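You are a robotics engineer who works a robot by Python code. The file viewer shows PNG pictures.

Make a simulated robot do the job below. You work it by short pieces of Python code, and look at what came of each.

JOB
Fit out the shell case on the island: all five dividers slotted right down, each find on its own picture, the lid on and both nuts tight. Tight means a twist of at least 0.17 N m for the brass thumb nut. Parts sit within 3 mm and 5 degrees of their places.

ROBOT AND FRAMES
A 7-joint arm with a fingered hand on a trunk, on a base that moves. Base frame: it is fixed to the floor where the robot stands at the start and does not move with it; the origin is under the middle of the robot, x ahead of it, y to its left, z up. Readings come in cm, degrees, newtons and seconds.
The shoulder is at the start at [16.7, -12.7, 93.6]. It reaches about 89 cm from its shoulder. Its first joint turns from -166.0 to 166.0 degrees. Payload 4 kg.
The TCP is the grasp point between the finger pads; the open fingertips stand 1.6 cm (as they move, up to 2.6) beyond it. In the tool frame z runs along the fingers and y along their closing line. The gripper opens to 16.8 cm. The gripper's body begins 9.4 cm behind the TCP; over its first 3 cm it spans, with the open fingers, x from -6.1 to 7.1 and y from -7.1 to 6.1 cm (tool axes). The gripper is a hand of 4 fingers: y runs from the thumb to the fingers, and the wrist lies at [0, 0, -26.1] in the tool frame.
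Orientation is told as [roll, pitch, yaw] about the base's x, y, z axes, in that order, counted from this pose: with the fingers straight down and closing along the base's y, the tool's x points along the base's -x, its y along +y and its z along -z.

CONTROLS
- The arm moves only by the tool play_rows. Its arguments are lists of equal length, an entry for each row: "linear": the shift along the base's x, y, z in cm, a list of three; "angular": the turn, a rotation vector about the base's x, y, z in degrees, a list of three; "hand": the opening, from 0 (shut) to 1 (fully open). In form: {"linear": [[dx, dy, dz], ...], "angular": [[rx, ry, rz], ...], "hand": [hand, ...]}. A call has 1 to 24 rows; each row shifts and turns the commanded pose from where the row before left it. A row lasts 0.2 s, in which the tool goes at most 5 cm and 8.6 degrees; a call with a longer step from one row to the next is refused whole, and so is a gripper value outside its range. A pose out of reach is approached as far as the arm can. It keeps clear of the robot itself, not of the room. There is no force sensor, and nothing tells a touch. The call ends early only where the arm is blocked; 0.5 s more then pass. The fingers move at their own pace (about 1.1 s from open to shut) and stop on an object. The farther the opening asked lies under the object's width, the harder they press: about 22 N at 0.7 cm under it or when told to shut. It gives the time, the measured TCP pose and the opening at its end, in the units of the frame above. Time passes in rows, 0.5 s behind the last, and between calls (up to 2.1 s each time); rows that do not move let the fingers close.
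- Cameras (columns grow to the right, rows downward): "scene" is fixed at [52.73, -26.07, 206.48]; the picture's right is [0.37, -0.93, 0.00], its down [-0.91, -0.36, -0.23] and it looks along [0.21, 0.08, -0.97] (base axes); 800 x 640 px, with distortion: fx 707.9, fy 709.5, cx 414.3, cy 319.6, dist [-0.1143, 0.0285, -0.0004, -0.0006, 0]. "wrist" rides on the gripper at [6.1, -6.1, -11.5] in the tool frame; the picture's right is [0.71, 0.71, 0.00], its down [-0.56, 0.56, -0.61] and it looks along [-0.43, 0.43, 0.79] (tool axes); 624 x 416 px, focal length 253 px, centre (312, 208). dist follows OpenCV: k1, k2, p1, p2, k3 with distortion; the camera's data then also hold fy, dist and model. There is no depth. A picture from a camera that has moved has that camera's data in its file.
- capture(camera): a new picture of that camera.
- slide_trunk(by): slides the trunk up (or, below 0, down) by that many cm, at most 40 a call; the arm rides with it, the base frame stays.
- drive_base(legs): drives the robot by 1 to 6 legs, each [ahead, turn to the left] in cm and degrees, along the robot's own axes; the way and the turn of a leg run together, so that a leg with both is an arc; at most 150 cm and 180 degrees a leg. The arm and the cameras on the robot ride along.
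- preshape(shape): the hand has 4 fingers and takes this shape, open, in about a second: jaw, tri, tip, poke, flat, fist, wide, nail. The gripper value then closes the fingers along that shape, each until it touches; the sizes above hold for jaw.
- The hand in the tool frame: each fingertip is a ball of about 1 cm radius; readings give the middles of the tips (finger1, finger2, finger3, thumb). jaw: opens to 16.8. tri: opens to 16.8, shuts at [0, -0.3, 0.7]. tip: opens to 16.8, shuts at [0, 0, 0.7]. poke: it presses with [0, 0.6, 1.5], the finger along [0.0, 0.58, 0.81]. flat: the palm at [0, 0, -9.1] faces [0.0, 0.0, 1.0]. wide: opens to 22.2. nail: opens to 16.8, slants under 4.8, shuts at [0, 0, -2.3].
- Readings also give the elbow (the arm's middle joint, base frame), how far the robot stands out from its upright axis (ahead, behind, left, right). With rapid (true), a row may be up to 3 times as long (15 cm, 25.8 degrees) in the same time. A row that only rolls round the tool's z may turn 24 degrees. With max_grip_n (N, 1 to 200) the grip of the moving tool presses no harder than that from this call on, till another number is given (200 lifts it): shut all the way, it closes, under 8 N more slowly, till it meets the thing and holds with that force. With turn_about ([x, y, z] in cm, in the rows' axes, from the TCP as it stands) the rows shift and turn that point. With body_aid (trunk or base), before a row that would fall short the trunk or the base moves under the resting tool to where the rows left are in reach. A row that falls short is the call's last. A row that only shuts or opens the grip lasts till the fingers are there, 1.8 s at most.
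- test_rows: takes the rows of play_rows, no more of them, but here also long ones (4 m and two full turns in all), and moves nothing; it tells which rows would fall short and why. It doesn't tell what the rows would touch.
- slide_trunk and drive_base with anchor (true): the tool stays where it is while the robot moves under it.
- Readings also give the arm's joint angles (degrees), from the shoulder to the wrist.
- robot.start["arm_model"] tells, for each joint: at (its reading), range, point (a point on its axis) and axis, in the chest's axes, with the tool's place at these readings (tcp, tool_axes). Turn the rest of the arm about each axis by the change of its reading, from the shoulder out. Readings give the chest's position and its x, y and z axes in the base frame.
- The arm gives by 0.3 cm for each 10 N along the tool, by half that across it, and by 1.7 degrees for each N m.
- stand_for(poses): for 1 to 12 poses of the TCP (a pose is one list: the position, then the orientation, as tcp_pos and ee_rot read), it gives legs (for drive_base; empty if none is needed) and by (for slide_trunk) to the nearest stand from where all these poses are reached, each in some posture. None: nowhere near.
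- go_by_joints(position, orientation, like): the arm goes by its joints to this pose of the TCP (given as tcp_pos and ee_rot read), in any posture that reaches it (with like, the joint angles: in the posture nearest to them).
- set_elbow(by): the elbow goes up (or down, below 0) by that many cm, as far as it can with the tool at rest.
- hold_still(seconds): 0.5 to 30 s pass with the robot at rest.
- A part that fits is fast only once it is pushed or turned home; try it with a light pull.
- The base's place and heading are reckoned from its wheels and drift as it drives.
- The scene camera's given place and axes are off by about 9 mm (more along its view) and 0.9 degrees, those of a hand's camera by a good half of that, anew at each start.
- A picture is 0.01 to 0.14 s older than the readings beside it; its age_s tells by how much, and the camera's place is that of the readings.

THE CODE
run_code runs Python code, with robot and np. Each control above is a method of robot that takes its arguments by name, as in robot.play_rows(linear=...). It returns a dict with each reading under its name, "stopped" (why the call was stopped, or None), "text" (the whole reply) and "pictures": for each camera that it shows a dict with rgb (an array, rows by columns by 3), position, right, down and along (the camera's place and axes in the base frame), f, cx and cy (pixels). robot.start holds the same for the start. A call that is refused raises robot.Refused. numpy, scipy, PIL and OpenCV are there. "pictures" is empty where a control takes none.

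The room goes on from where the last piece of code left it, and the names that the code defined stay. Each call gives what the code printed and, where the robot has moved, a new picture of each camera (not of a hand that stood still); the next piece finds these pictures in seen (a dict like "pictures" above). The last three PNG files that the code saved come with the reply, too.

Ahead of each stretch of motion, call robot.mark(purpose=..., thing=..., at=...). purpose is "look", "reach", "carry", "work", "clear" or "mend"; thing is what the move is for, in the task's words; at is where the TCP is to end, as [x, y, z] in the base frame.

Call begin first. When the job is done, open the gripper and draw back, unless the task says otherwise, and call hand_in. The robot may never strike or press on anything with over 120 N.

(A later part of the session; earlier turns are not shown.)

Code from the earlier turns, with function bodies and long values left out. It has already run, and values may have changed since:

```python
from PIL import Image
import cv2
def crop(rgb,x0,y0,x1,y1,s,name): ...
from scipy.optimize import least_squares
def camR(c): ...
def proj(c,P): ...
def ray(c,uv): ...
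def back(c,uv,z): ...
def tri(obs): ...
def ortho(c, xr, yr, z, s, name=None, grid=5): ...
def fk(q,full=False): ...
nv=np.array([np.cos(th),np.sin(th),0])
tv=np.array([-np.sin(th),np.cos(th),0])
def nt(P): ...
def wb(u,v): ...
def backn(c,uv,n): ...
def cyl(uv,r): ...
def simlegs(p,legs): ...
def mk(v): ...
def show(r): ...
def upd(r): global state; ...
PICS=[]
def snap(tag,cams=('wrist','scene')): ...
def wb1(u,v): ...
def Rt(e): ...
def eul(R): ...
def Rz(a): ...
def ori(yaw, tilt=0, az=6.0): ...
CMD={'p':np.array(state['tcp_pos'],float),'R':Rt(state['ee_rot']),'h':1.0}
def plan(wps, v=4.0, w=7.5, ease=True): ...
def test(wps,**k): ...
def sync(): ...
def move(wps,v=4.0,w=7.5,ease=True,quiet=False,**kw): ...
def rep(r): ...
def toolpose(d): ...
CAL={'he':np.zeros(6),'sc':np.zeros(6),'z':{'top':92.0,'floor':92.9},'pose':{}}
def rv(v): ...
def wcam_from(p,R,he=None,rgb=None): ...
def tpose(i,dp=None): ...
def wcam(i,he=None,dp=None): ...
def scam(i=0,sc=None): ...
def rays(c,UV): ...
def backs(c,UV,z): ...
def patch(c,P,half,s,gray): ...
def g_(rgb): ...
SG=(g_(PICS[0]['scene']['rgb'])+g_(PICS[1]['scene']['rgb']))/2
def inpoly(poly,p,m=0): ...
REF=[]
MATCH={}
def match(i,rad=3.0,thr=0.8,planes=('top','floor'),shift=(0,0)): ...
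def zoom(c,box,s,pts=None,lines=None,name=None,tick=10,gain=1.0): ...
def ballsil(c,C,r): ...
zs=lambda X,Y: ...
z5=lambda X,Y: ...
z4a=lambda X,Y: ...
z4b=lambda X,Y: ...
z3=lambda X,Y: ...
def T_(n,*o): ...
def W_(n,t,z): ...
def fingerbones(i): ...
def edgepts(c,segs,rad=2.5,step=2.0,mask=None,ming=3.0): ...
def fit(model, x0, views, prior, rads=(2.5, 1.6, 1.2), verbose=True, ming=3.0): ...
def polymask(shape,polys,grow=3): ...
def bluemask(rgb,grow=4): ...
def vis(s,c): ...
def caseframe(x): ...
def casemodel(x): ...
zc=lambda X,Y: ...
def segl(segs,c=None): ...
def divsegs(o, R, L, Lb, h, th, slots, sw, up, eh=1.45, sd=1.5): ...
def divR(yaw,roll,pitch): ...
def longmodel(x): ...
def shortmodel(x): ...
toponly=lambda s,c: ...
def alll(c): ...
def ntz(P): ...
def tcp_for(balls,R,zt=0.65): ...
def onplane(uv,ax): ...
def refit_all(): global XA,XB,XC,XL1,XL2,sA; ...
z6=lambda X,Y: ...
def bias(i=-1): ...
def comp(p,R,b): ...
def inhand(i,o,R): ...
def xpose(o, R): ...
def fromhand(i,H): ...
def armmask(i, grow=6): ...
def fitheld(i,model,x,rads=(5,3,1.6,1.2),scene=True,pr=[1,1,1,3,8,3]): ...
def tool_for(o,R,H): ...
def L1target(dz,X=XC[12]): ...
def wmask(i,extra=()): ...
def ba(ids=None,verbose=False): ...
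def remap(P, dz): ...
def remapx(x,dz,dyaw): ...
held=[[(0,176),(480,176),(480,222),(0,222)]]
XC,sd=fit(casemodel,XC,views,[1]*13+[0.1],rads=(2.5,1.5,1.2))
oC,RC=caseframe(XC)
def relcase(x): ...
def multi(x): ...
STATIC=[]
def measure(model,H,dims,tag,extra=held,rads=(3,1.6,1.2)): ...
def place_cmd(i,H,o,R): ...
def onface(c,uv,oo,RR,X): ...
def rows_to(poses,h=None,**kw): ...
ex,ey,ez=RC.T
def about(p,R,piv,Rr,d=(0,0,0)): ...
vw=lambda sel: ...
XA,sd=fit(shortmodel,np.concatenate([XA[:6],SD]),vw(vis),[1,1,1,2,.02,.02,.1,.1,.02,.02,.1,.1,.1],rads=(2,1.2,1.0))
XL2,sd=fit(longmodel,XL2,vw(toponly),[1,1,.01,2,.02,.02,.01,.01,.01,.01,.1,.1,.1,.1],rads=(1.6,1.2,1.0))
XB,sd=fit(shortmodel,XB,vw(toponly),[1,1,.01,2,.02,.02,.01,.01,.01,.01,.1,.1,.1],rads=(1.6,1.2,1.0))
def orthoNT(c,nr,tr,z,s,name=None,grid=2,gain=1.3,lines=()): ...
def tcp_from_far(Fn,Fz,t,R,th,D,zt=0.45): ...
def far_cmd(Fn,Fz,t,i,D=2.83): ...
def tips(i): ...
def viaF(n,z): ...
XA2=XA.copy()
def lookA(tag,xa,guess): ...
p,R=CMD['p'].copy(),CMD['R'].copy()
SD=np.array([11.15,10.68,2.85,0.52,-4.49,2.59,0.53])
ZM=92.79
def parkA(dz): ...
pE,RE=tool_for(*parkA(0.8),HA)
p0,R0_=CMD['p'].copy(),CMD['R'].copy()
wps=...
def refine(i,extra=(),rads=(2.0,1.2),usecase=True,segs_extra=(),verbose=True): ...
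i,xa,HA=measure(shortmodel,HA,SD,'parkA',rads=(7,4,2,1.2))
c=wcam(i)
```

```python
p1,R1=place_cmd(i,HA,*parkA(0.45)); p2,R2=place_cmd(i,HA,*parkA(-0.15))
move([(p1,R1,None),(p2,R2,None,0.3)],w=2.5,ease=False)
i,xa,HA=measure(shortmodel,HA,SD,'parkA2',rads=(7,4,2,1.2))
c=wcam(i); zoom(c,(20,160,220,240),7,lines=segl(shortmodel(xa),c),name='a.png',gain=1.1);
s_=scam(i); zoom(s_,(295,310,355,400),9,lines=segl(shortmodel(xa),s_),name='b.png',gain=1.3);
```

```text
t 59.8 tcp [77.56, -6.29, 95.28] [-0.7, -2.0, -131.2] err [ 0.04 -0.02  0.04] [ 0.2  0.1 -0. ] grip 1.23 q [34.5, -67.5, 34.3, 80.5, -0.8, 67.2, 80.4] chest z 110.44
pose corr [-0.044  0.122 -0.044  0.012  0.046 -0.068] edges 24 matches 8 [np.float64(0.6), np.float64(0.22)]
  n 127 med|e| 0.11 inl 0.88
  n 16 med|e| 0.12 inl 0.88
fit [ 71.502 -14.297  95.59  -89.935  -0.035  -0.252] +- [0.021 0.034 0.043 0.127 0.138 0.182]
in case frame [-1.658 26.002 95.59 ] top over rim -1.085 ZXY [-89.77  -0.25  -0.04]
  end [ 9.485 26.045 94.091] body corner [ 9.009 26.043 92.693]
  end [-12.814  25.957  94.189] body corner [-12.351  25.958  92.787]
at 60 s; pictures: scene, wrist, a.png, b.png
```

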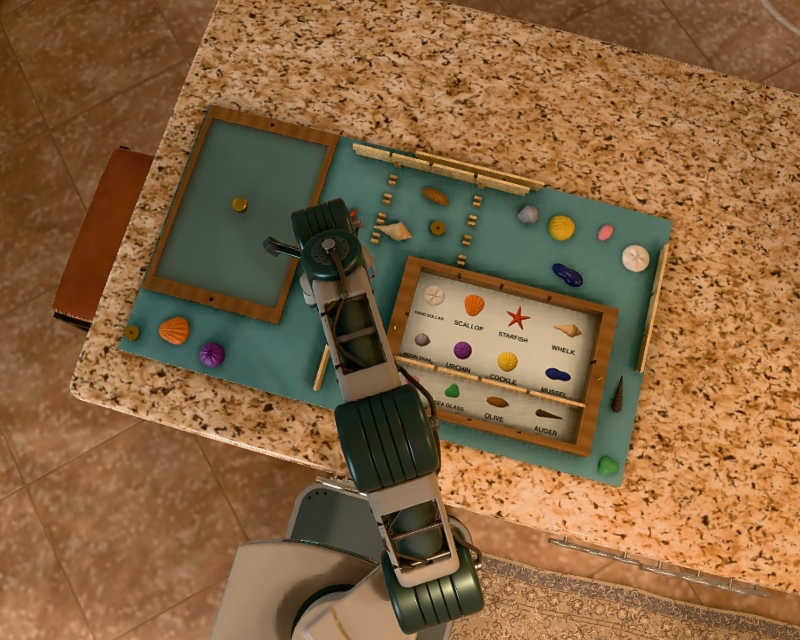

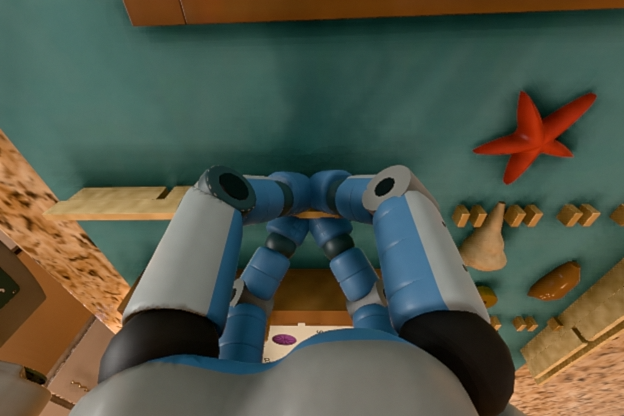

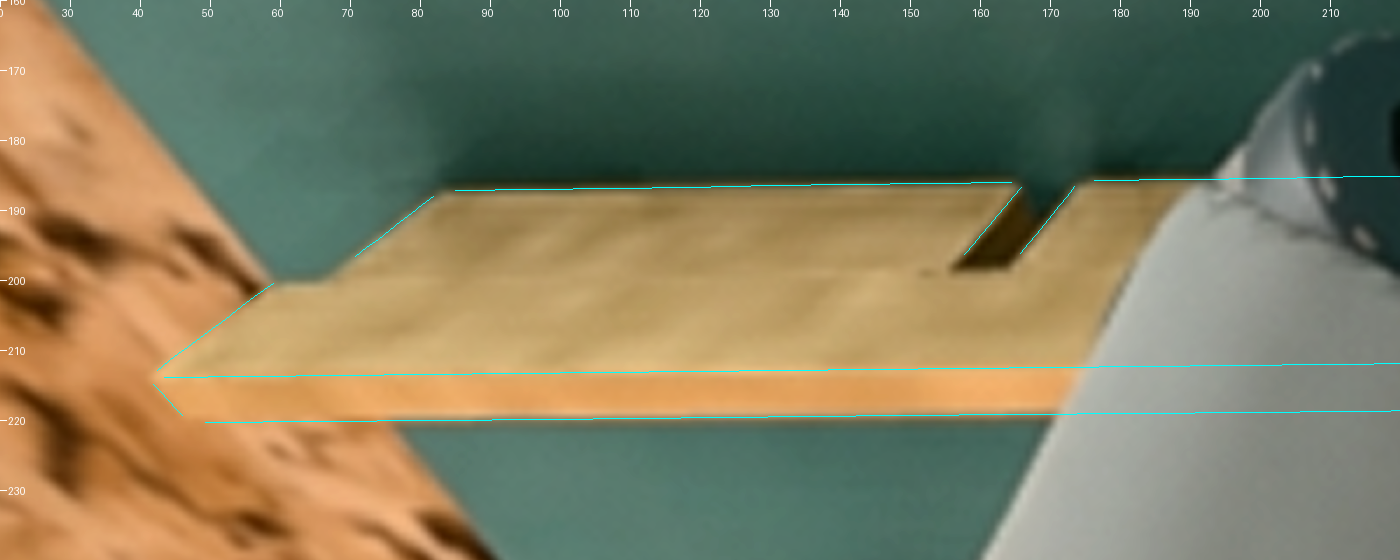

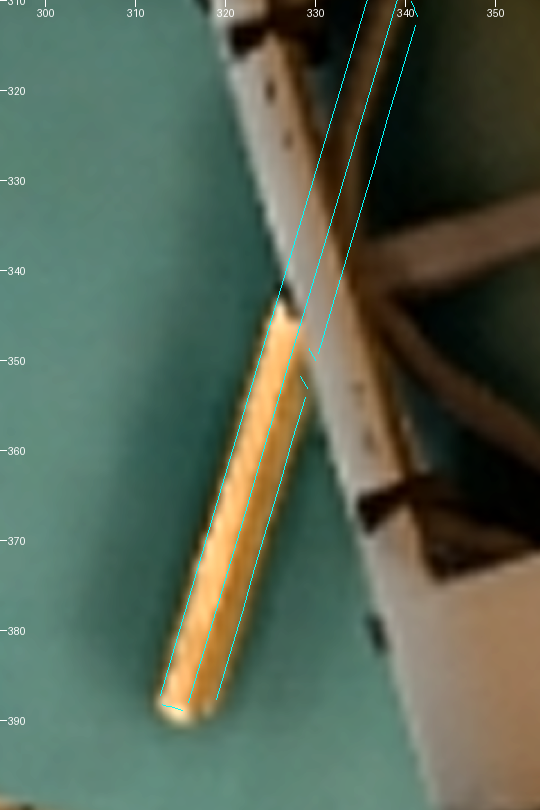

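```python
robot.mark(purpose='clear',thing='short divider set aside',at=(CMD['p']+ez*4).round(1).tolist())
p,R=CMD['p'].copy(),CMD['R'].copy()
rows_to([(p-ez*0.08,R,0.0),(p-ez*0.08,R,0.22)])
xa0=xa.copy(); snap('relA'); i=len(PICS)-1; refine(i,held); xa=fitheld(i,shortmodel,xa,rads=(5,3,1.2)); print([ntz(t) for t in tips(i)])
c=wcam(i); zoom(c,(20,140,450,260),3.3,lines=segl(shortmodel(xa),c),name='a.png',gain=1.1);
def casecheck(i):
    y,sd=fit(casemodel,XC,[(scam(i),armmask(i),vis,1)],[1,1,2]+[.0005]*11,rads=(2.5,1.2),verbose=False); print('case moved by',(y-XC)[:3].round(3)); return y
for k in (5,9,16,17,i-2,i): casecheck(k)
```

```text
t 61.3 tcp [77.56, -6.23, 95.12] [-0.7, -2.0, -131.2] err [ 0.04  0.04 -0.04] [ 0.2  0.1 -0. ] grip 3.74 q [34.5, -67.5, 34.4, 80.7, -0.8, 67.0, 80.3] chest z 110.43
pose corr [-0.016  0.114 -0.088  0.021  0.074 -0.032] edges 22 matches 7 [np.float64(0.47), np.float64(0.26)]
  n 140 med|e| 0.11 inl 0.91
  n 12 med|e| 0.13 inl 0.83
fit [ 71.449 -14.304  95.626 -89.69    0.929   0.131] +- [0.037 0.03  0.035 0.155 0.151 0.193]
[array([ 78.67, -12.24,  94.23]), array([ 78.51, -16.41,  94.3 ]), array([ 74.35, -16.25,  94.44]), array([ 74.51, -12.08,  94.37])]
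case moved by [-0.012  0.02   0.011]
case moved by [-0.02  -0.008  0.003]
case moved by [-0.013 -0.     0.017]
case moved by [-0.011  0.017  0.011]
case moved by [-0.158 -0.041  0.435]
case moved by [-0.157 -0.043  0.43 ]
at 61 s; pictures: scene, wrist, a.png
```

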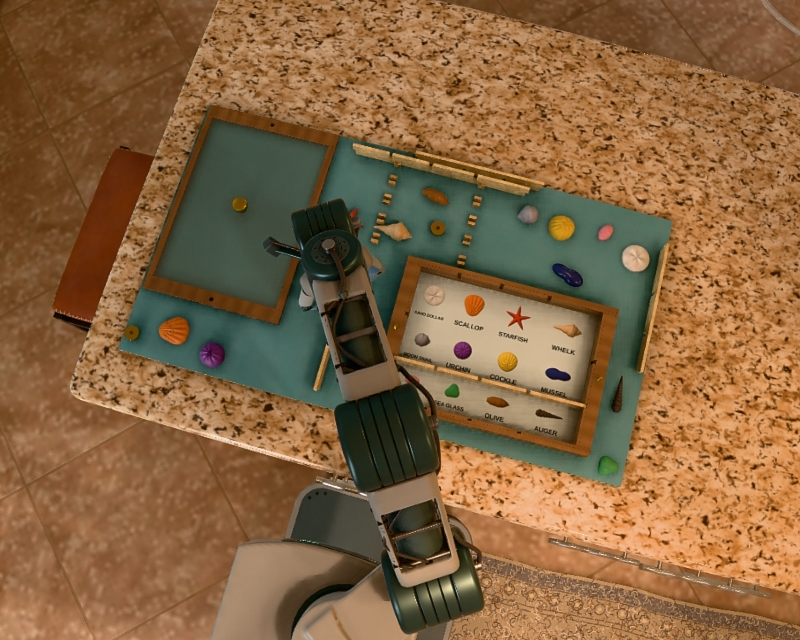

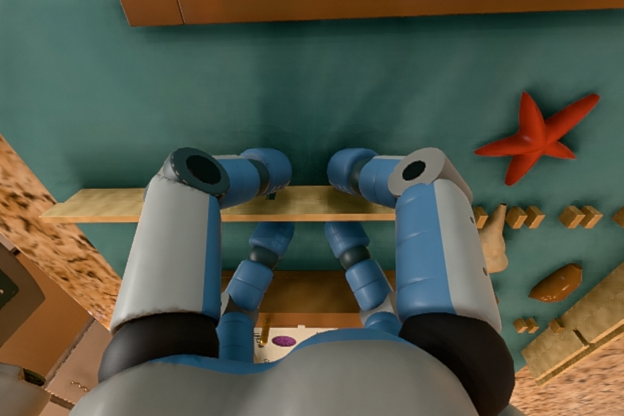

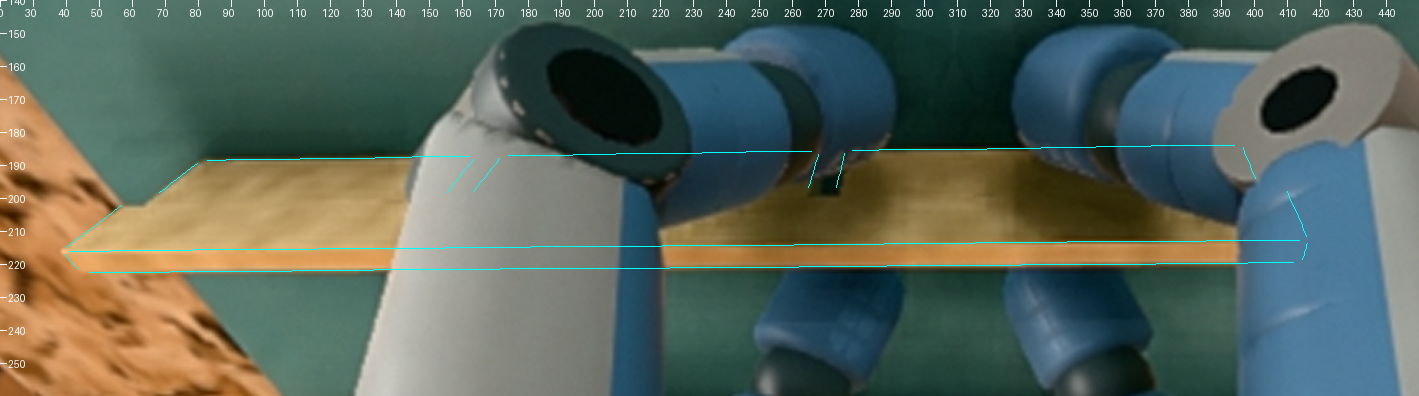

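```python
for k in range(15,len(PICS)):
    print(k,PICS[k]['tag'],end=' '); casecheck(k)
k=len(PICS)-3
a=PICS[k-1]['scene']['rgb'].astype(int); b=PICS[k]['scene']['rgb'].astype(int)
Image.fromarray(np.clip(128+3*(b-a),0,255).astype(np.uint8)).crop((100,90,700,500)).resize((1200,820)).save('a.png')
```

```text
15 L1f case moved by [-0.012 -0.002  0.023]
16 L1g case moved by [-0.013 -0.     0.017]
17 preA case moved by [-0.011  0.017  0.011]
18 preA2 case moved by [-0.009  0.012 -0.003]
19 preA3 case moved by [-0.009  0.012 -0.001]
20 preA4 case moved by [-0.01   0.011  0.004]
21 preA5 case moved by [-0.01   0.012 -0.002]
22 preA6 case moved by [-0.009  0.012 -0.   ]
23 preA7 case moved by [-0.009  0.012 -0.004]
24 preA8 case moved by [-0.01   0.012  0.002]
25 gripA case moved by [-0.009  0.011  0.006]
26 parkA case moved by [-0.158 -0.041  0.435]
27 parkA2 case moved by [-0.157 -0.042  0.428]
28 relA case moved by [-0.157 -0.043  0.43 ]
at 61 s; pictures: a.png
```

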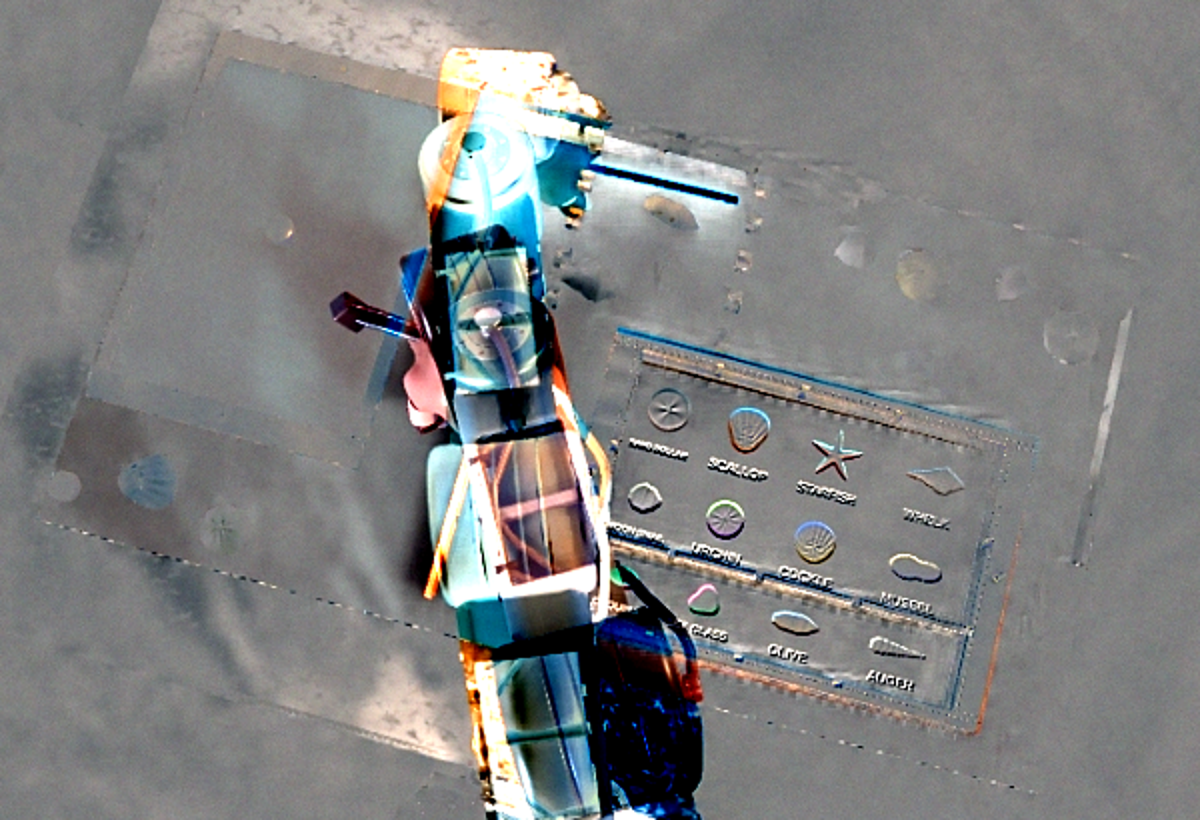

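```python
XC0=XC.copy(); CB=np.array([-0.011,0.011,0.005])
def trackcase(i,verbose=True):
    global XC,oC,RC,ex,ey,ez
    y,sd=fit(casemodel,XC,[(scam(i),armmask(i),vis,1)],[1,1,2]+[.0005]*11,rads=(2.5,1.2),verbose=False)
    dlt=y[:3]-CB-XC[:3]
    if abs(dlt[:2]).max()>0.025 or abs(dlt[2])>0.07:
        XC=XC.copy(); XC[:3]+=dlt; oC,RC=caseframe(XC); ex,ey,ez=RC.T; print('case has moved by',dlt.round(3))
def Tcase(P):
    o0,R0c=caseframe(XC0); return oC+RC@(R0c.T@(P-o0))
def refP(pl,uv):
    P=backs(scam(0),uv,CAL['z'][pl])[0]; return P,(Tcase(P) if pl=='floor' else P)
def match(i,rad=0.5,thr=0.8,planes=('top','floor')):
    wc=wcam(i); sc=scam(0); wg=g_(wc['rgb']); s=10; half=13; out=[]
    for pl,uv in REF:
        if pl not in planes: continue
        P,Pw=refP(pl,uv); dist=np.linalg.norm(Pw-wc['position'])
        if dist>60 or (wc['position'][2]-P[2])/dist<0.3: continue
        a=patch(sc,P,half,s,SG); n=int(rad*s); b=patch(wc,Pw,half+n,s,wg)
        if a is None or b is None: continue
        b=cv2.GaussianBlur(b,(0,0),0.9); a=cv2.GaussianBlur(a,(0,0),0.7)
        m=cv2.matchTemplate(b,a,cv2.TM_CCOEFF_NORMED); k=np.unravel_index(m.argmax(),m.shape)
        if m[k]<thr or min(k)==0 or max(k)==2*n: continue
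        f=lambda l,c,r:0.5*(l-r)/(l-2*c+r)
        dx=k[0]+f(m[k[0]-1,k[1]],m[k],m[k[0]+1,k[1]])-n; dy=k[1]+f(m[k[0],k[1]-1],m[k],m[k[0],k[1]+1])-n
        Q=Pw+np.array([dx/s,dy/s,0]); out.append((pl,uv,proj(wc,Q)[0],Q-Pw))
    MATCH[i]=out; return out
def refine(i,extra=(),rads=(2.0,1.2),usecase=True,segs_extra=(),verbose=True):
    match(i,0.5,0.8); m=wmask(i,extra); dp=CAL['pose'].get(i,np.zeros(6))
    segs=(casemodel(XC) if usecase else [])+list(segs_extra)
    M=[(refP(mm[0],mm[1])[1],mm[2]) for mm in MATCH[i]]
    for rad in rads:
        c=wcam(i,dp=dp); e=edgepts(c,[s if vis(s,c) else None for s in segs],rad,mask=m)
        P=np.array([segs[o[0]][0]+(segs[o[0]][1]-segs[o[0]][0])*o[1] for o in e]); uv=np.array([o[2] for o in e]); nn=np.array([o[3] for o in e])
        def res(x,parts=False):
            c=wcam(i,dp=x); out=[]
            if len(e): r=((proj(c,P)-uv)*nn).sum(1)/0.3; out.append(r/(1+r*r/2)**0.4)
            if M: r=((proj(c,[a for a,b in M])-np.array([b for a,b in M]))/0.45).ravel(); out.append(r/(1+r*r/2)**0.4)
            return out if parts else np.concatenate(out+[x/np.array([.06,.06,.06,.08,.08,.08])])
        dp=least_squares(res,dp,x_scale=0.05).x
    CAL['pose'][i]=dp
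    if verbose: print('pose corr',dp.round(3),'edges',len(e),'matches',len(M),[float(np.median(abs(o)).round(2)) for o in res(dp,True)])
trackcase(len(PICS)-1); print(XC.round(3))
def measure(model,H,dims,tag,extra=held,rads=(5,3,1.6,1.2),alts=((0,0,0),),segs_extra=()):
    snap(tag); i=len(PICS)-1; trackcase(i); refine(i,extra,segs_extra=segs_extra); best=None
    views=[(wcam(i),wmask(i),vis,1),(scam(i),armmask(i),vis,0.7)]
    p,Rt_=tpose(i)
    for a in alts:
        Ra=H[1]@rv(a); o=Ra@(H[1].T@H[0])     # turn about the TCP
        x,sd=fit(model,np.concatenate([fromhand(i,(o,Ra)),dims]),views,[1,1,1,3,8,3]+[.0005]*len(dims),rads=rads,verbose=False)
        sc_=[int((abs(e)<0.4).sum()) for k,e in fit.last[0]]; n_=[len(e) for k,e in fit.last[0]]
        if best is None or sum(sc_)>sum(best[0]): best=(sc_,n_,x,sd)
    sc_,n_,x,sd=best; print('fit',x[:6].round(3),'+-',sd[:6].round(2),'inliers',sc_,n_)
    relcase(x); return i,x,inhand(i,W_(*x[:3]),divR(*x[3:6]))
print('stud top',T_('stud',(wcam(9),np.array([503.5,133.3])),(wcam(4),z4a(132,265))))
for tl in (12,14,16):
    Rg=ori(6+XL2[3]-45,tl); g=W_(101.73,-12.0,94.75); test([(CMD['p']+ez*5,None,0.22),(tcp_for(g+ez*3,Rg,0.75),Rg,0.22),(tcp_for(g,Rg,0.75),Rg,0.22)])
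```

```text
case has moved by [-0.146 -0.054  0.425]
[ 72.94  -40.357   0.264  96.675  15.01   10.763  17.43   11.969   8.711   1.697  -6.107   2.604  -4.501   0.573]
stud [ 73.01 -56.68  98.43] [[-0.1, -0.0], [-0.0, -0.0]]
stud top [ 78.53666593 -48.7343642   98.43279327]
16 would fall short: row 13, 14 (row 13: the arm can't take that pose from this posture; short by 1.6 cm and 5.0 degrees; no clear posture reaches the last pose from here; it does with the base 10.0 cm ahead and 0.0 to the left; it does with the tool turned by [11.0, -9.0, 2.0] degrees about the base axes; with body_aid the robot looks for a place from which the rows are in reach)
fingertips at the last pose, as now bent (base frame): [[100.3, 0.5, 94.4], [104.2, 0.9, 95.2], [104.6, -3.1, 95.2], [100.7, -3.5, 94.4]]
16 would fall short: row 14 (row 14: the arm can't take that pose from this posture; short by 1.8 cm and 7.0 degrees; no clear posture reaches the last pose from here; it does with the base 10.0 cm ahead and 0.0 to the left; it does with the tool turned by [11.0, -10.0, 3.0] degrees about the base axes; with body_aid the robot looks for a place from which the rows are in reach)
fingertips at the last pose, as now bent (base frame): [[100.3, 0.5, 94.3], [104.1, 0.9, 95.3], [104.5, -3.0, 95.3], [100.7, -3.4, 94.3]]
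16 would fall short: row 15 (row 15: the arm can't take that pose from this posture; short by 1.0 cm and 3.0 degrees; another posture of the arm reaches the last pose; with body_aid the robot looks for a place from which the rows are in reach)
fingertips at the last pose, as now bent (base frame): [[100.3, 0.5, 94.2], [104.1, 0.9, 95.3], [104.5, -3.0, 95.3], [100.7, -3.4, 94.3]]
at 61 s; pictures: scene, wrist
```

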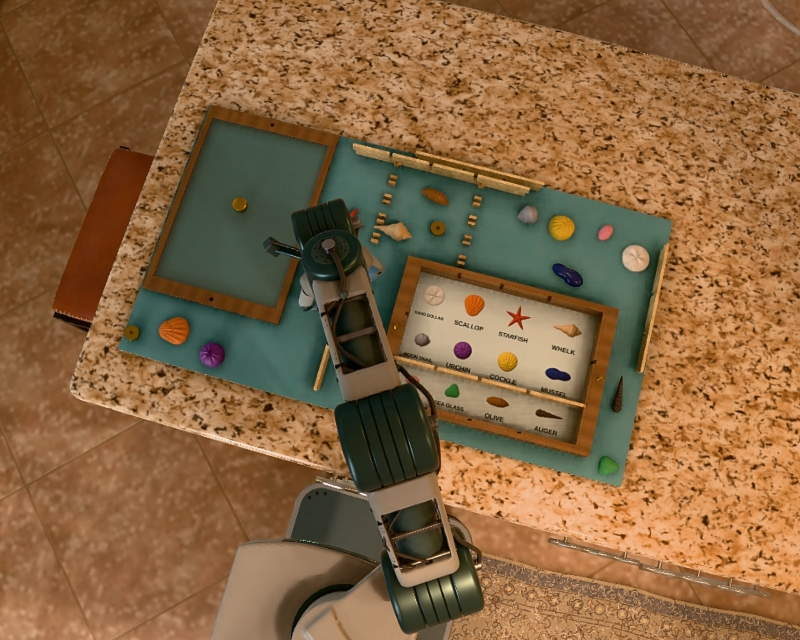

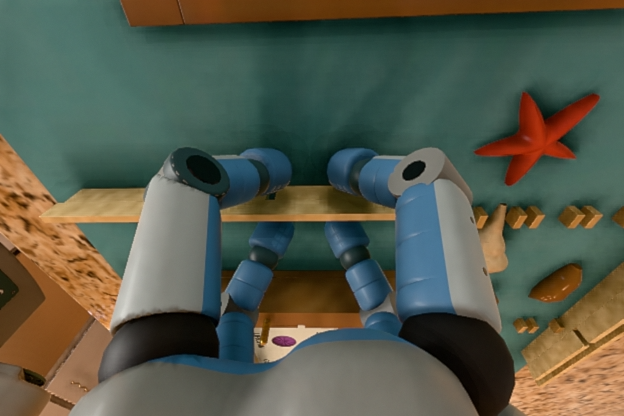

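```python
XAp=xa.copy(); XAp[4]=0; XAp[5]=0
tg=-13.3; TH=18.5
Rg=ori(6+XL2[3]-45,TH); nL2=XL2[0]-(tg-XL2[1])*np.sin(np.radians(XL2[3])); g=W_(nL2,tg,95.64-0.9); print(nL2)
pre=tcp_for(g+ez*2.9-nv*0.5,Rg,0.8)
p0=CMD['p'].copy()
wps=[(p0+ez*1.5,None,0.22,1.5),(p0+ez*4.3,None,0.22,2.5),(W_(90,-13.6,101),ori(-75,9),0.2),(pre,Rg,0.18)]
r=test(wps+[(tcp_for(g,Rg,0.8),Rg,0.18)],w=8.3)
if 'every row' in r['text']:
    robot.mark(purpose='reach',thing='second long divider',at=tcp_for(g,Rg,0.8).round(1).tolist())
    r=move(wps,w=8.3); print(r['fingertips'])
    snap('preL2'); i=len(PICS)-1; refine(i,usecase=False,segs_extra=longmodel(XL2)+[s for s in shortmodel(XB) if s[2] in('top','end')],rads=(3,2,1.2))
    c=wcam(i); zoom(c,(0,120,450,260),3.1,lines=segl(longmodel(XL2),c)+[(ballsil(c,t,1.1),'yellow') for t in tips(i)],name='a.png',gain=1.3); print([ntz(t) for t in tips(i)])
```

```text
101.73250489966215
16 every row is in reach
fingertips at the last pose, as now bent (base frame): [[100.5, -0.7, 94.2], [104.3, -0.3, 95.4], [104.7, -4.3, 95.4], [100.9, -4.7, 94.2]]
t 64.7 tcp [101.76, -2.61, 98.43] [13.1, -13.1, -40.7] err [-0.06  0.06  0.03] [-0.3  0.  -0.1] grip 2.98 q [-1.1, -18.8, 58.3, 35.1, 16.9, 68.4, -42.3] chest z 110.44
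[[2.54, -0.02, 0.77], [-0.02, 2.49, 0.8], [-2.55, -0.01, 0.75], [-0.01, -2.46, 0.74]]
pose corr [-0.125 -0.126 -0.1    0.022  0.063  0.06 ] edges 287 matches 69 [0.44, 0.24]
[array([ 99.32, -11.53,  97.06]), array([102.77, -11.53,  98.21]), array([102.77, -15.17,  98.22]), array([ 99.32, -15.17,  97.07])]
at 65 s; pictures: scene, wrist, a.png
```

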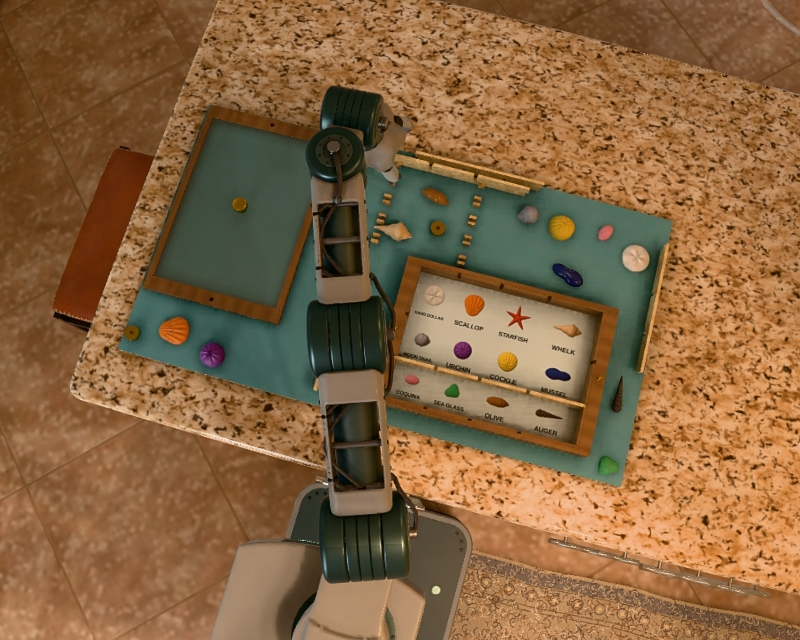

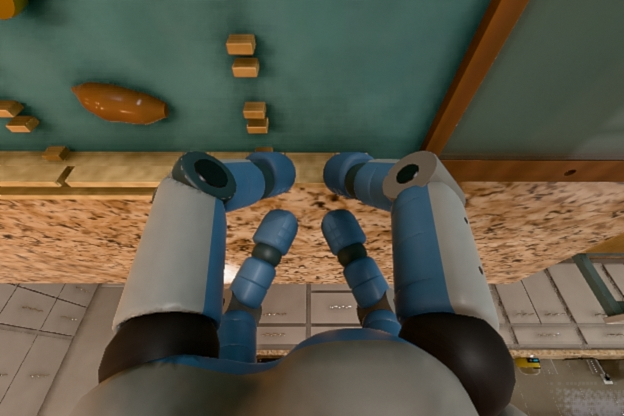

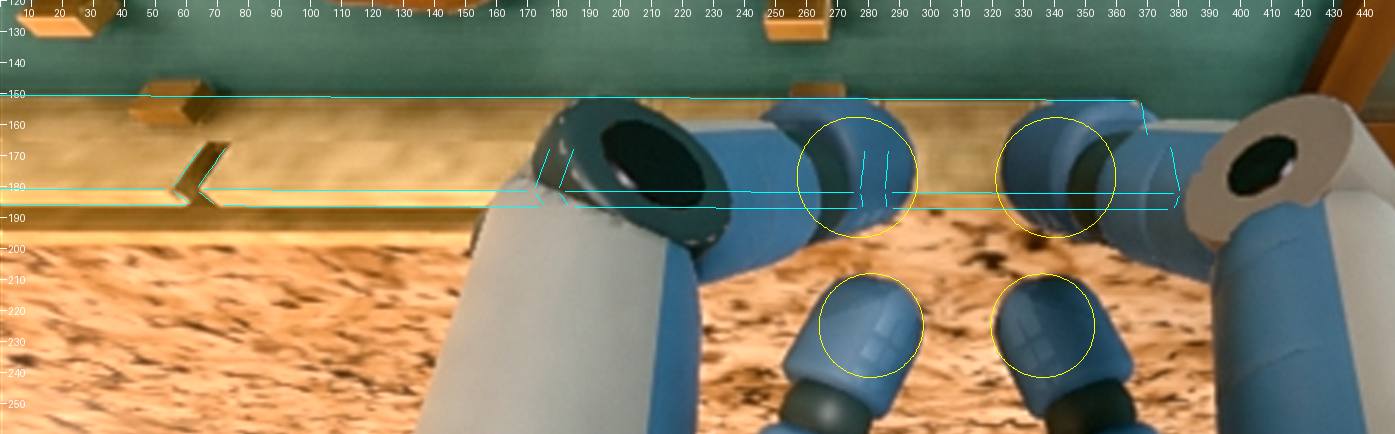

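```python
g=W_(nL2-0.08,tg,94.85); p,R=comp(tcp_for(g,Rg,0.72),Rg,bias(i))
move([(p+ez*1.7,R,0.18,1.3),(p,R,0.18,0.9)],ease=False)
r=move([(None,None,0.0)],max_grip_n=22); print(r['fingertips'])
snap('gripL2'); i=len(PICS)-1; refine(i,usecase=False,segs_extra=[s for s in shortmodel(XB) if s[2] in('top','end')],rads=(3,2,1.2))
x=fitheld(i,longmodel,np.concatenate([XL2[:6],[15.4,14.91,2.85,0.52,-6.09,1.7,8.67,0.55]]),rads=(6,4,2,1.2),pr=[1,1,1,3,15,3])
c=wcam(i); zoom(c,(0,140,450,270),3.1,lines=segl(longmodel(x),c)+[(ballsil(c,t,1.1),'yellow') for t in tips(i)],name='a.png',gain=1.3); print([ntz(t) for t in tips(i)])
s_=scam(i); zoom(s_,(390,135,555,215),8,lines=segl(longmodel(x),s_),name='b.png',gain=1.3);
```

```text
t 65.7 tcp [102.43, -2.57, 95.69] [13.7, -12.8, -40.8] err [ 0.02 -0.01  0.08] [ 0.1  0.  -0. ] grip 2.98 q [0.9, -20.5, 60.6, 36.3, 13.4, 64.7, -38.7] chest z 110.43
t 67.0 tcp [102.4, -2.61, 95.52] [13.6, -12.5, -40.8] err [-0.01 -0.05 -0.09] [ 0.3  0.3 -0. ] grip 0.99 q [1.1, -20.7, 60.5, 36.6, 13.2, 64.7, -38.5] chest z 110.43
[[1.27, 0.03, 0.46], [-0.01, 1.47, 0.57], [-1.45, 0.01, 0.54], [-0.03, -1.19, 0.58]]
pose corr [-0.173  0.032 -0.026 -0.013 -0.042  0.032] edges 71 matches 48 [0.58, 0.11]
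  n 218 med|e| 0.12 inl 0.94
  n 200 med|e| 0.1 inl 0.96
fit [101.562 -23.922  95.626  -0.155  -4.687   0.   ] +- [0.011 0.01  0.007 0.066 0.131 0.05 ]
[array([100.54, -12.18,  94.47]), array([102.66, -12.19,  95.18]), array([102.65, -14.42,  95.16]), array([100.54, -14.41,  94.46])]
at 67 s; pictures: scene, wrist, a.png, b.png
```

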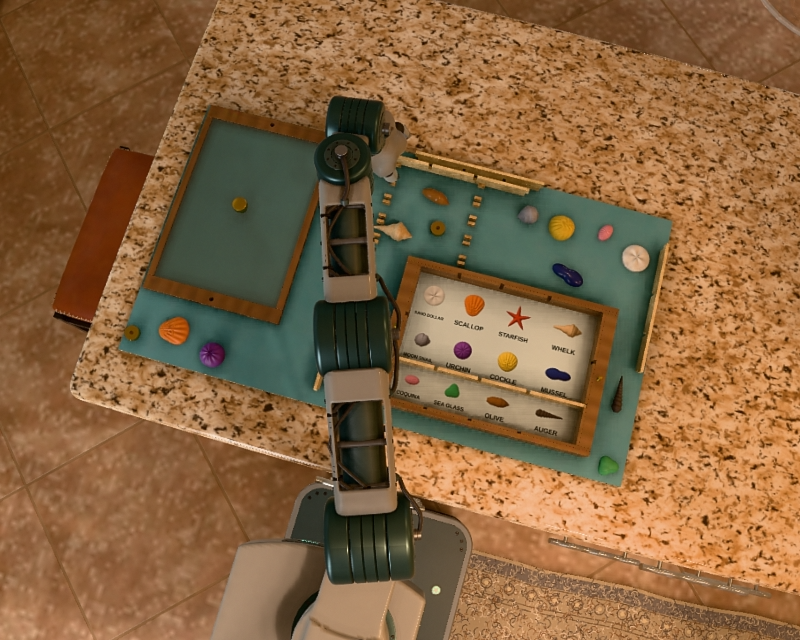

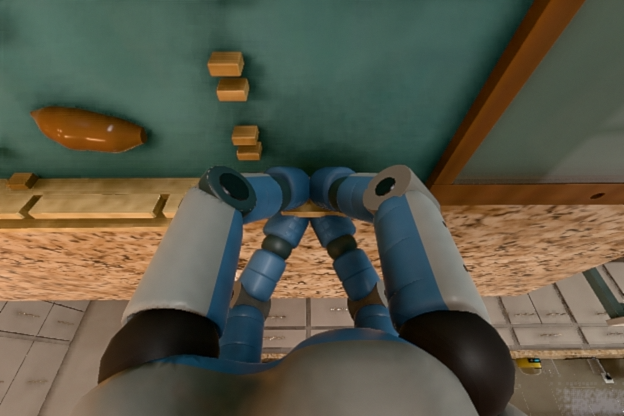

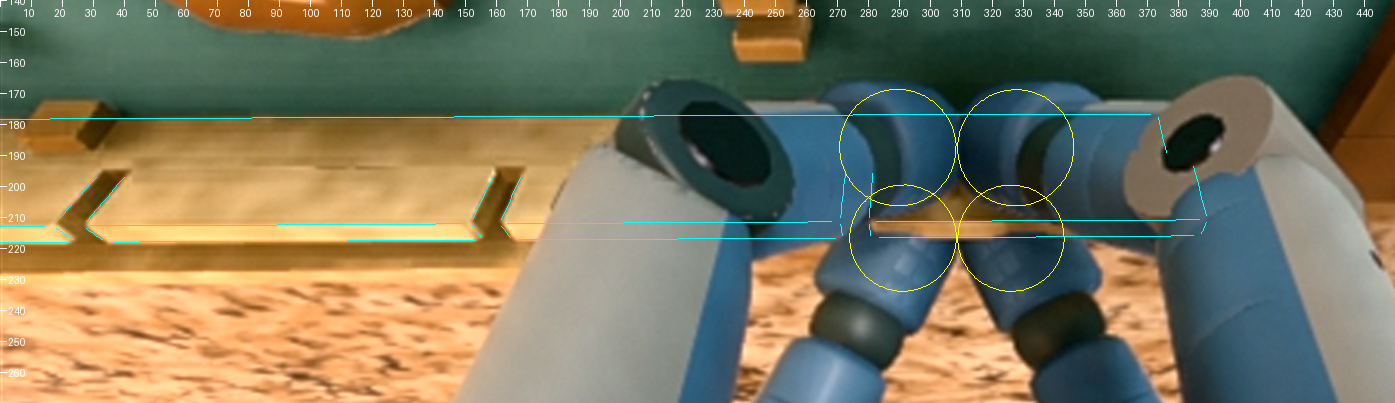

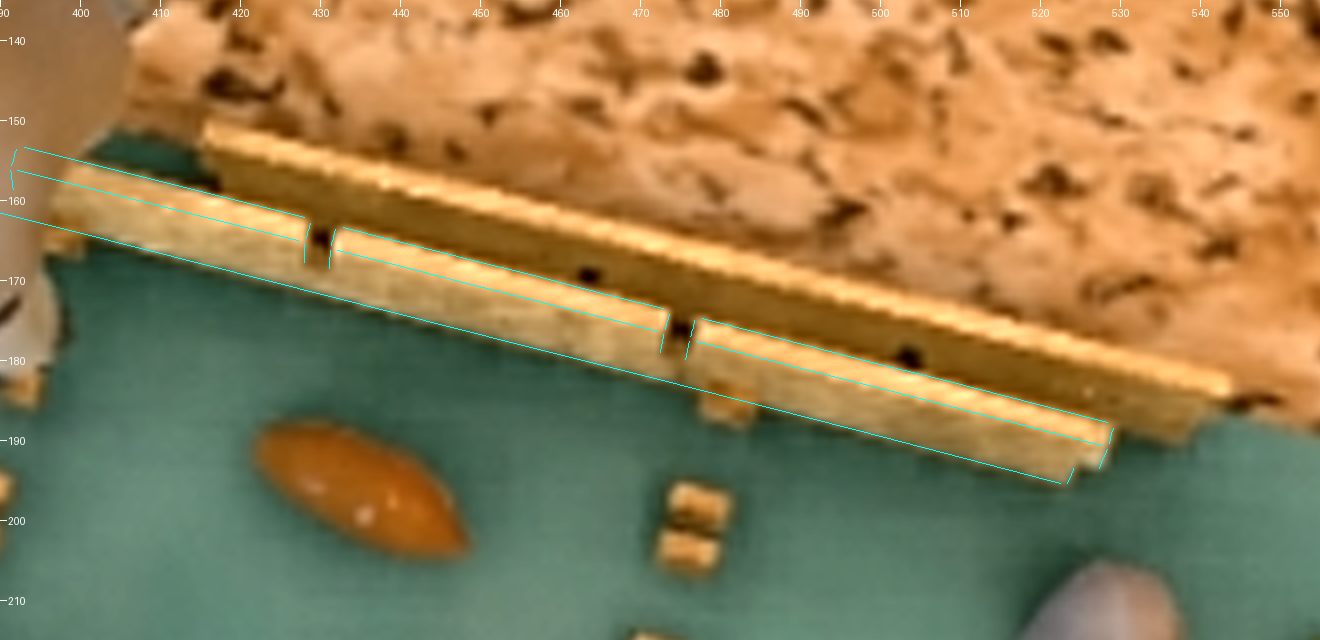

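```python
LD2=np.array([15.4,14.91,2.85,0.52,-6.09,1.7,8.67,0.55])
HL=inhand(i,W_(*x[:3]),divR(*x[3:6]))
robot.mark(purpose='carry',thing='second long divider',at=(oC+RC@np.array([2.6,10.6,96.3])).round(1).tolist())
p,R=CMD['p'].copy(),CMD['R'].copy()
rows_to([(p+ez*z+nv*n,Rz(yw)@rv(nv*pt)@R) for z,n,pt,yw in [(0.35,0,-1,0),(0.8,-0.1,-2.2,0),(1.3,-0.4,-3.2,-0.6),(2.0,-0.9,-3.5,-1.2),(2.8,-1.4,-3.5,-1.5),(3.6,-1.9,-3.5,-1.5)]])
i,x,HL=measure(longmodel,HL,LD2,'liftL2',rads=(8,4,2,1.2),alts=[(a,b_,0) for a in (0,2,4,6) for b_ in (0,-7,-14)])
c=wcam(i); zoom(c,(0,120,450,270),3.1,lines=segl(longmodel(x),c),name='a.png',gain=1.3);
```

```text
t 68.7 tcp [100.52, -2.59, 99.04] [11.0, -15.6, -41.5] err [-0.    0.17 -0.17] [-0.2 -0.   0.1] grip 1.04 q [-4.5, -18.2, 55.0, 40.0, 27.1, 66.6, -48.6] chest z 110.43
pose corr [-0.061  0.018  0.024  0.029 -0.029 -0.015] edges 0 matches 79 [0.13]
fit [ 99.536 -23.731  99.742  -1.151 -11.212  -2.744] +- [0.01 0.01 0.01 0.06 0.11 0.05] inliers [180, 185] [211, 214]
in case frame [26.672 16.504 99.742] top over rim 3.067 ZXY [ -1.41  -2.74 -11.21]
  end [27.332 31.806 97.584] body corner [27.59  31.245 96.236]
  end [26.573  1.051 99.059] body corner [26.855  1.468 97.664]
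at 69 s; pictures: scene, wrist, a.png
```

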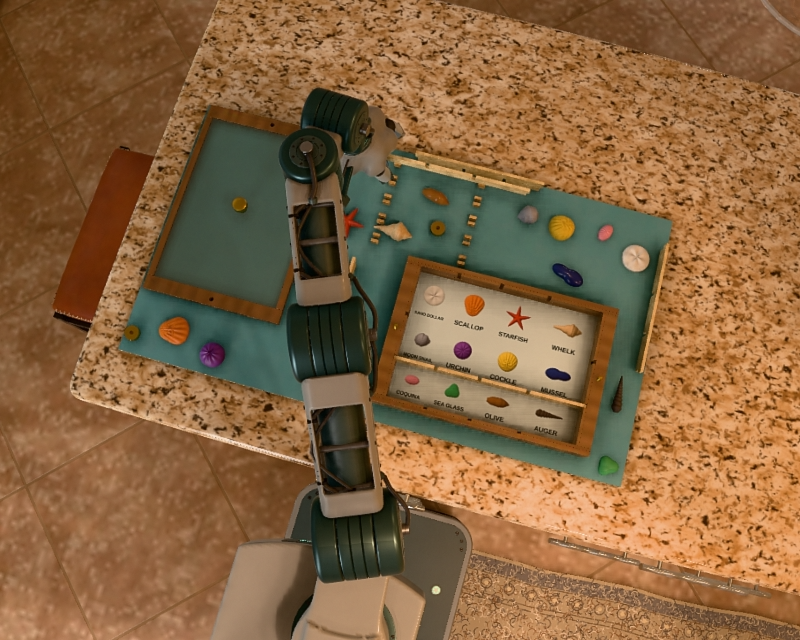

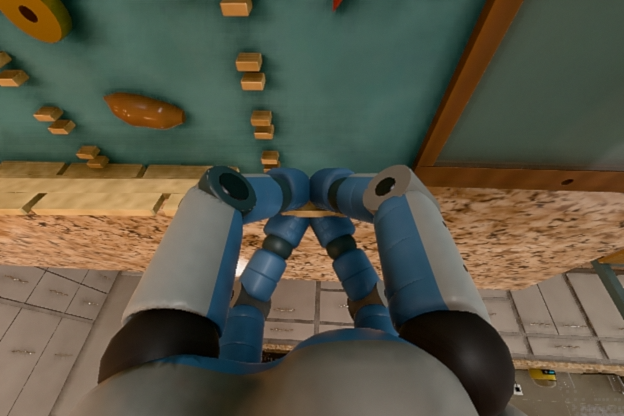

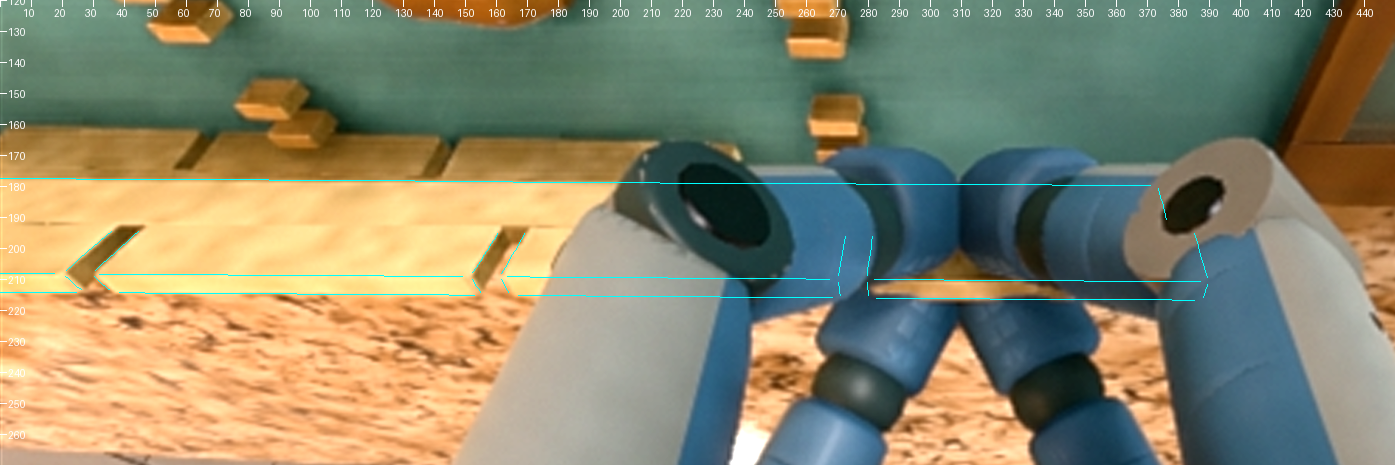

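```python
def L2target(dz,dX=0,dY=0,pitch=0,yaw=0): return oC+RC@np.array([XC[11]+dX,dY,XC[3]+dz]),RC@Rz(yaw)@rv([pitch,0,0])
pE,RE=tool_for(*L2target(2.85+0.9),HL); p0,R0_=CMD['p'].copy(),CMD['R'].copy()
wps=[(p0+ez*3.2-nv*4-tv*2,None,None),(pE+ez*2.6+nv*2+tv*1.5,RE,None),(pE,RE,None,2)]
test(wps); r=move(wps)
ALT=[(a,b_,0) for a in (-1.5,0,1.5) for b_ in (0,-5)]
i,x,HL=measure(longmodel,HL,LD2,'hoverL2',rads=(6,3,1.6,1.2),alts=ALT)
c=wcam(i); zoom(c,(0,0,560,300),2.5,lines=segl(longmodel(x),c)+[(l,'red') for l in segl(casemodel(XC),c)],name='a.png',gain=1.3,tick=50);
```

```text
10 every row is in reach
fingertips at the last pose, as now bent (base frame): [[77.1, -20.8, 99.7], [78.9, -20.6, 99.8], [79.1, -22.4, 99.9], [77.3, -22.5, 99.7]]
t 71.1 tcp [77.9, -21.54, 100.36] [4.8, -6.0, -39.1] err [-0.16  0.12  0.07] [-0.1 -0.1  0.1] grip 1.04 q [42.1, -61.6, 10.7, 105.8, 5.8, 56.4, -31.4] chest z 110.54
pose corr [-0.044  0.005 -0.006 -0.     0.017 -0.025] edges 151 matches 32 [0.34, 0.18]
fit [ 75.448 -40.298 100.383   0.422  -1.695   0.183] +- [0.01 0.01 0.01 0.06 0.12 0.07] inliers [194, 170] [212, 190]
in case frame [  2.508   0.048 100.383] top over rim 3.708 ZXY [ 0.16  0.18 -1.69]
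  end [ 2.508 15.453 98.982] body corner [ 2.551 14.967 97.581]
  end [  2.593 -15.347  98.884] body corner [  2.634 -14.852  97.486]
at 71 s; pictures: scene, wrist, a.png
```

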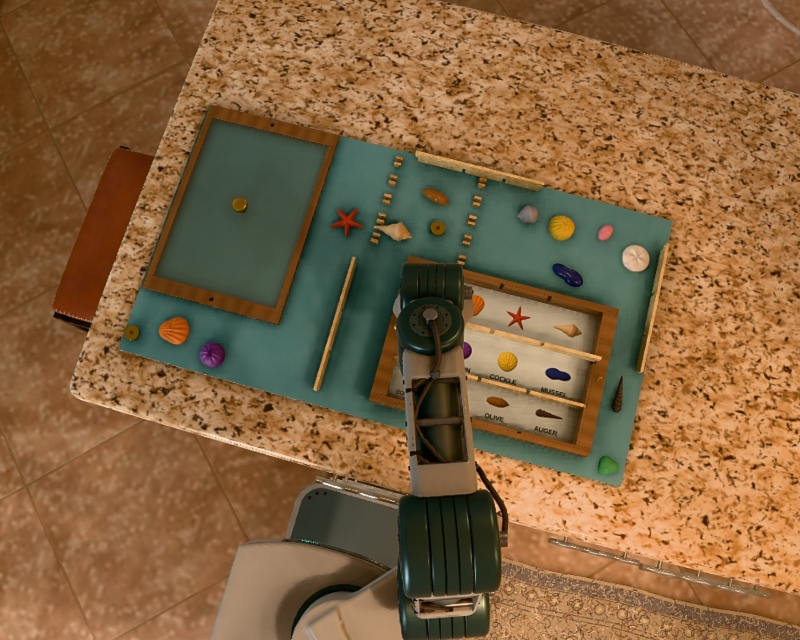

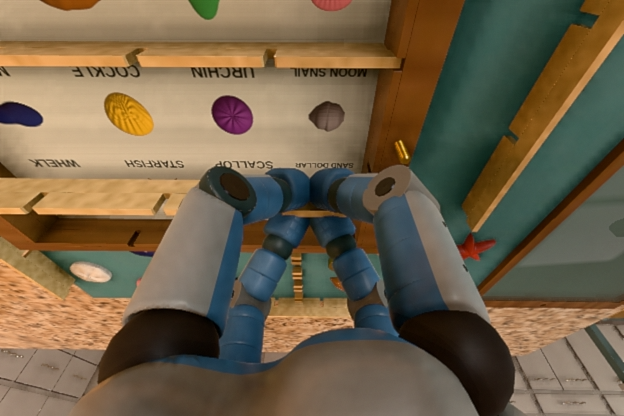

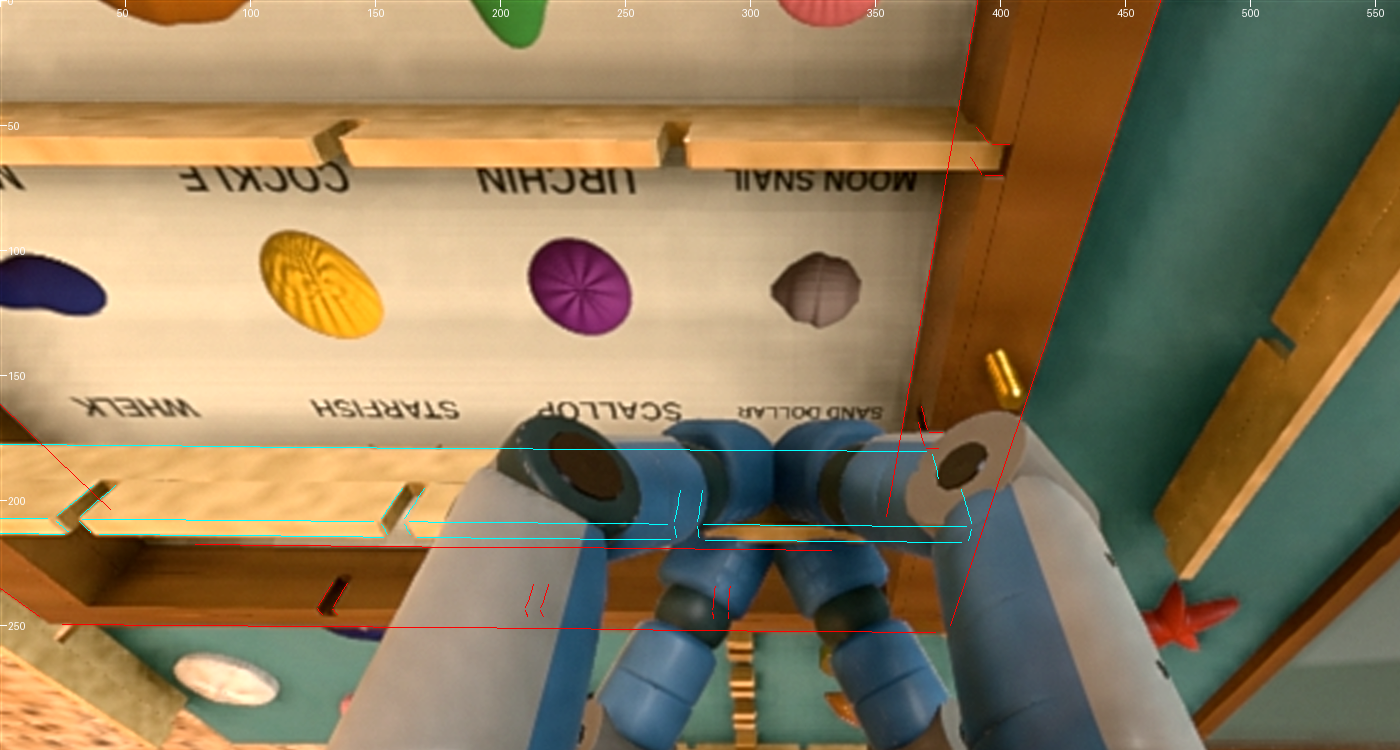

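```python
seq=[(3.3,0.15),(2.95,0.15),(2.74,0.12),(2.70,-0.06),(2.4,-0.06),(1.95,-0.02),(1.62,0),(1.42,0)]
rows_to([place_cmd(i,HL,*L2target(dz,0,dY,0.8)) for dz,dY in seq])
ALT=[(a,0,0) for a in (-2.5,0,2.5)]
i,x,HL=measure(longmodel,HL,LD2,'L2a',alts=ALT)
s_=scam(i); zoom(s_,(540,330,620,380),14,lines=segl(longmodel(x),s_),name='a.png',gain=1.3);
```

```text
t 73.1 tcp [78.14, -21.65, 98.15] [4.0, -4.4, -39.0] err [-0.04  0.04  0.03] [-0.1 -0.2  0.3] grip 1.05 q [42.2, -60.0, 14.0, 105.9, 3.4, 54.6, -30.7] chest z 110.54
pose corr [-0.059 -0.015 -0.055 -0.046  0.032 -0.091] edges 183 matches 16 [0.32, 0.72]
fit [ 75.629 -40.384  98.14    0.424  -0.182   0.274] +- [0.01 0.01 0.01 0.07 0.12 0.08] inliers [184, 156] [208, 175]
in case frame [ 2.689 -0.039 98.14 ] top over rim 1.466 ZXY [ 0.16  0.27 -0.18]
  end [ 2.65  15.368 96.764] body corner [ 2.656 14.885 95.362]
  end [  2.736 -15.431  96.617] body corner [  2.739 -14.935  95.219]
at 73 s; pictures: scene, wrist, a.png
```

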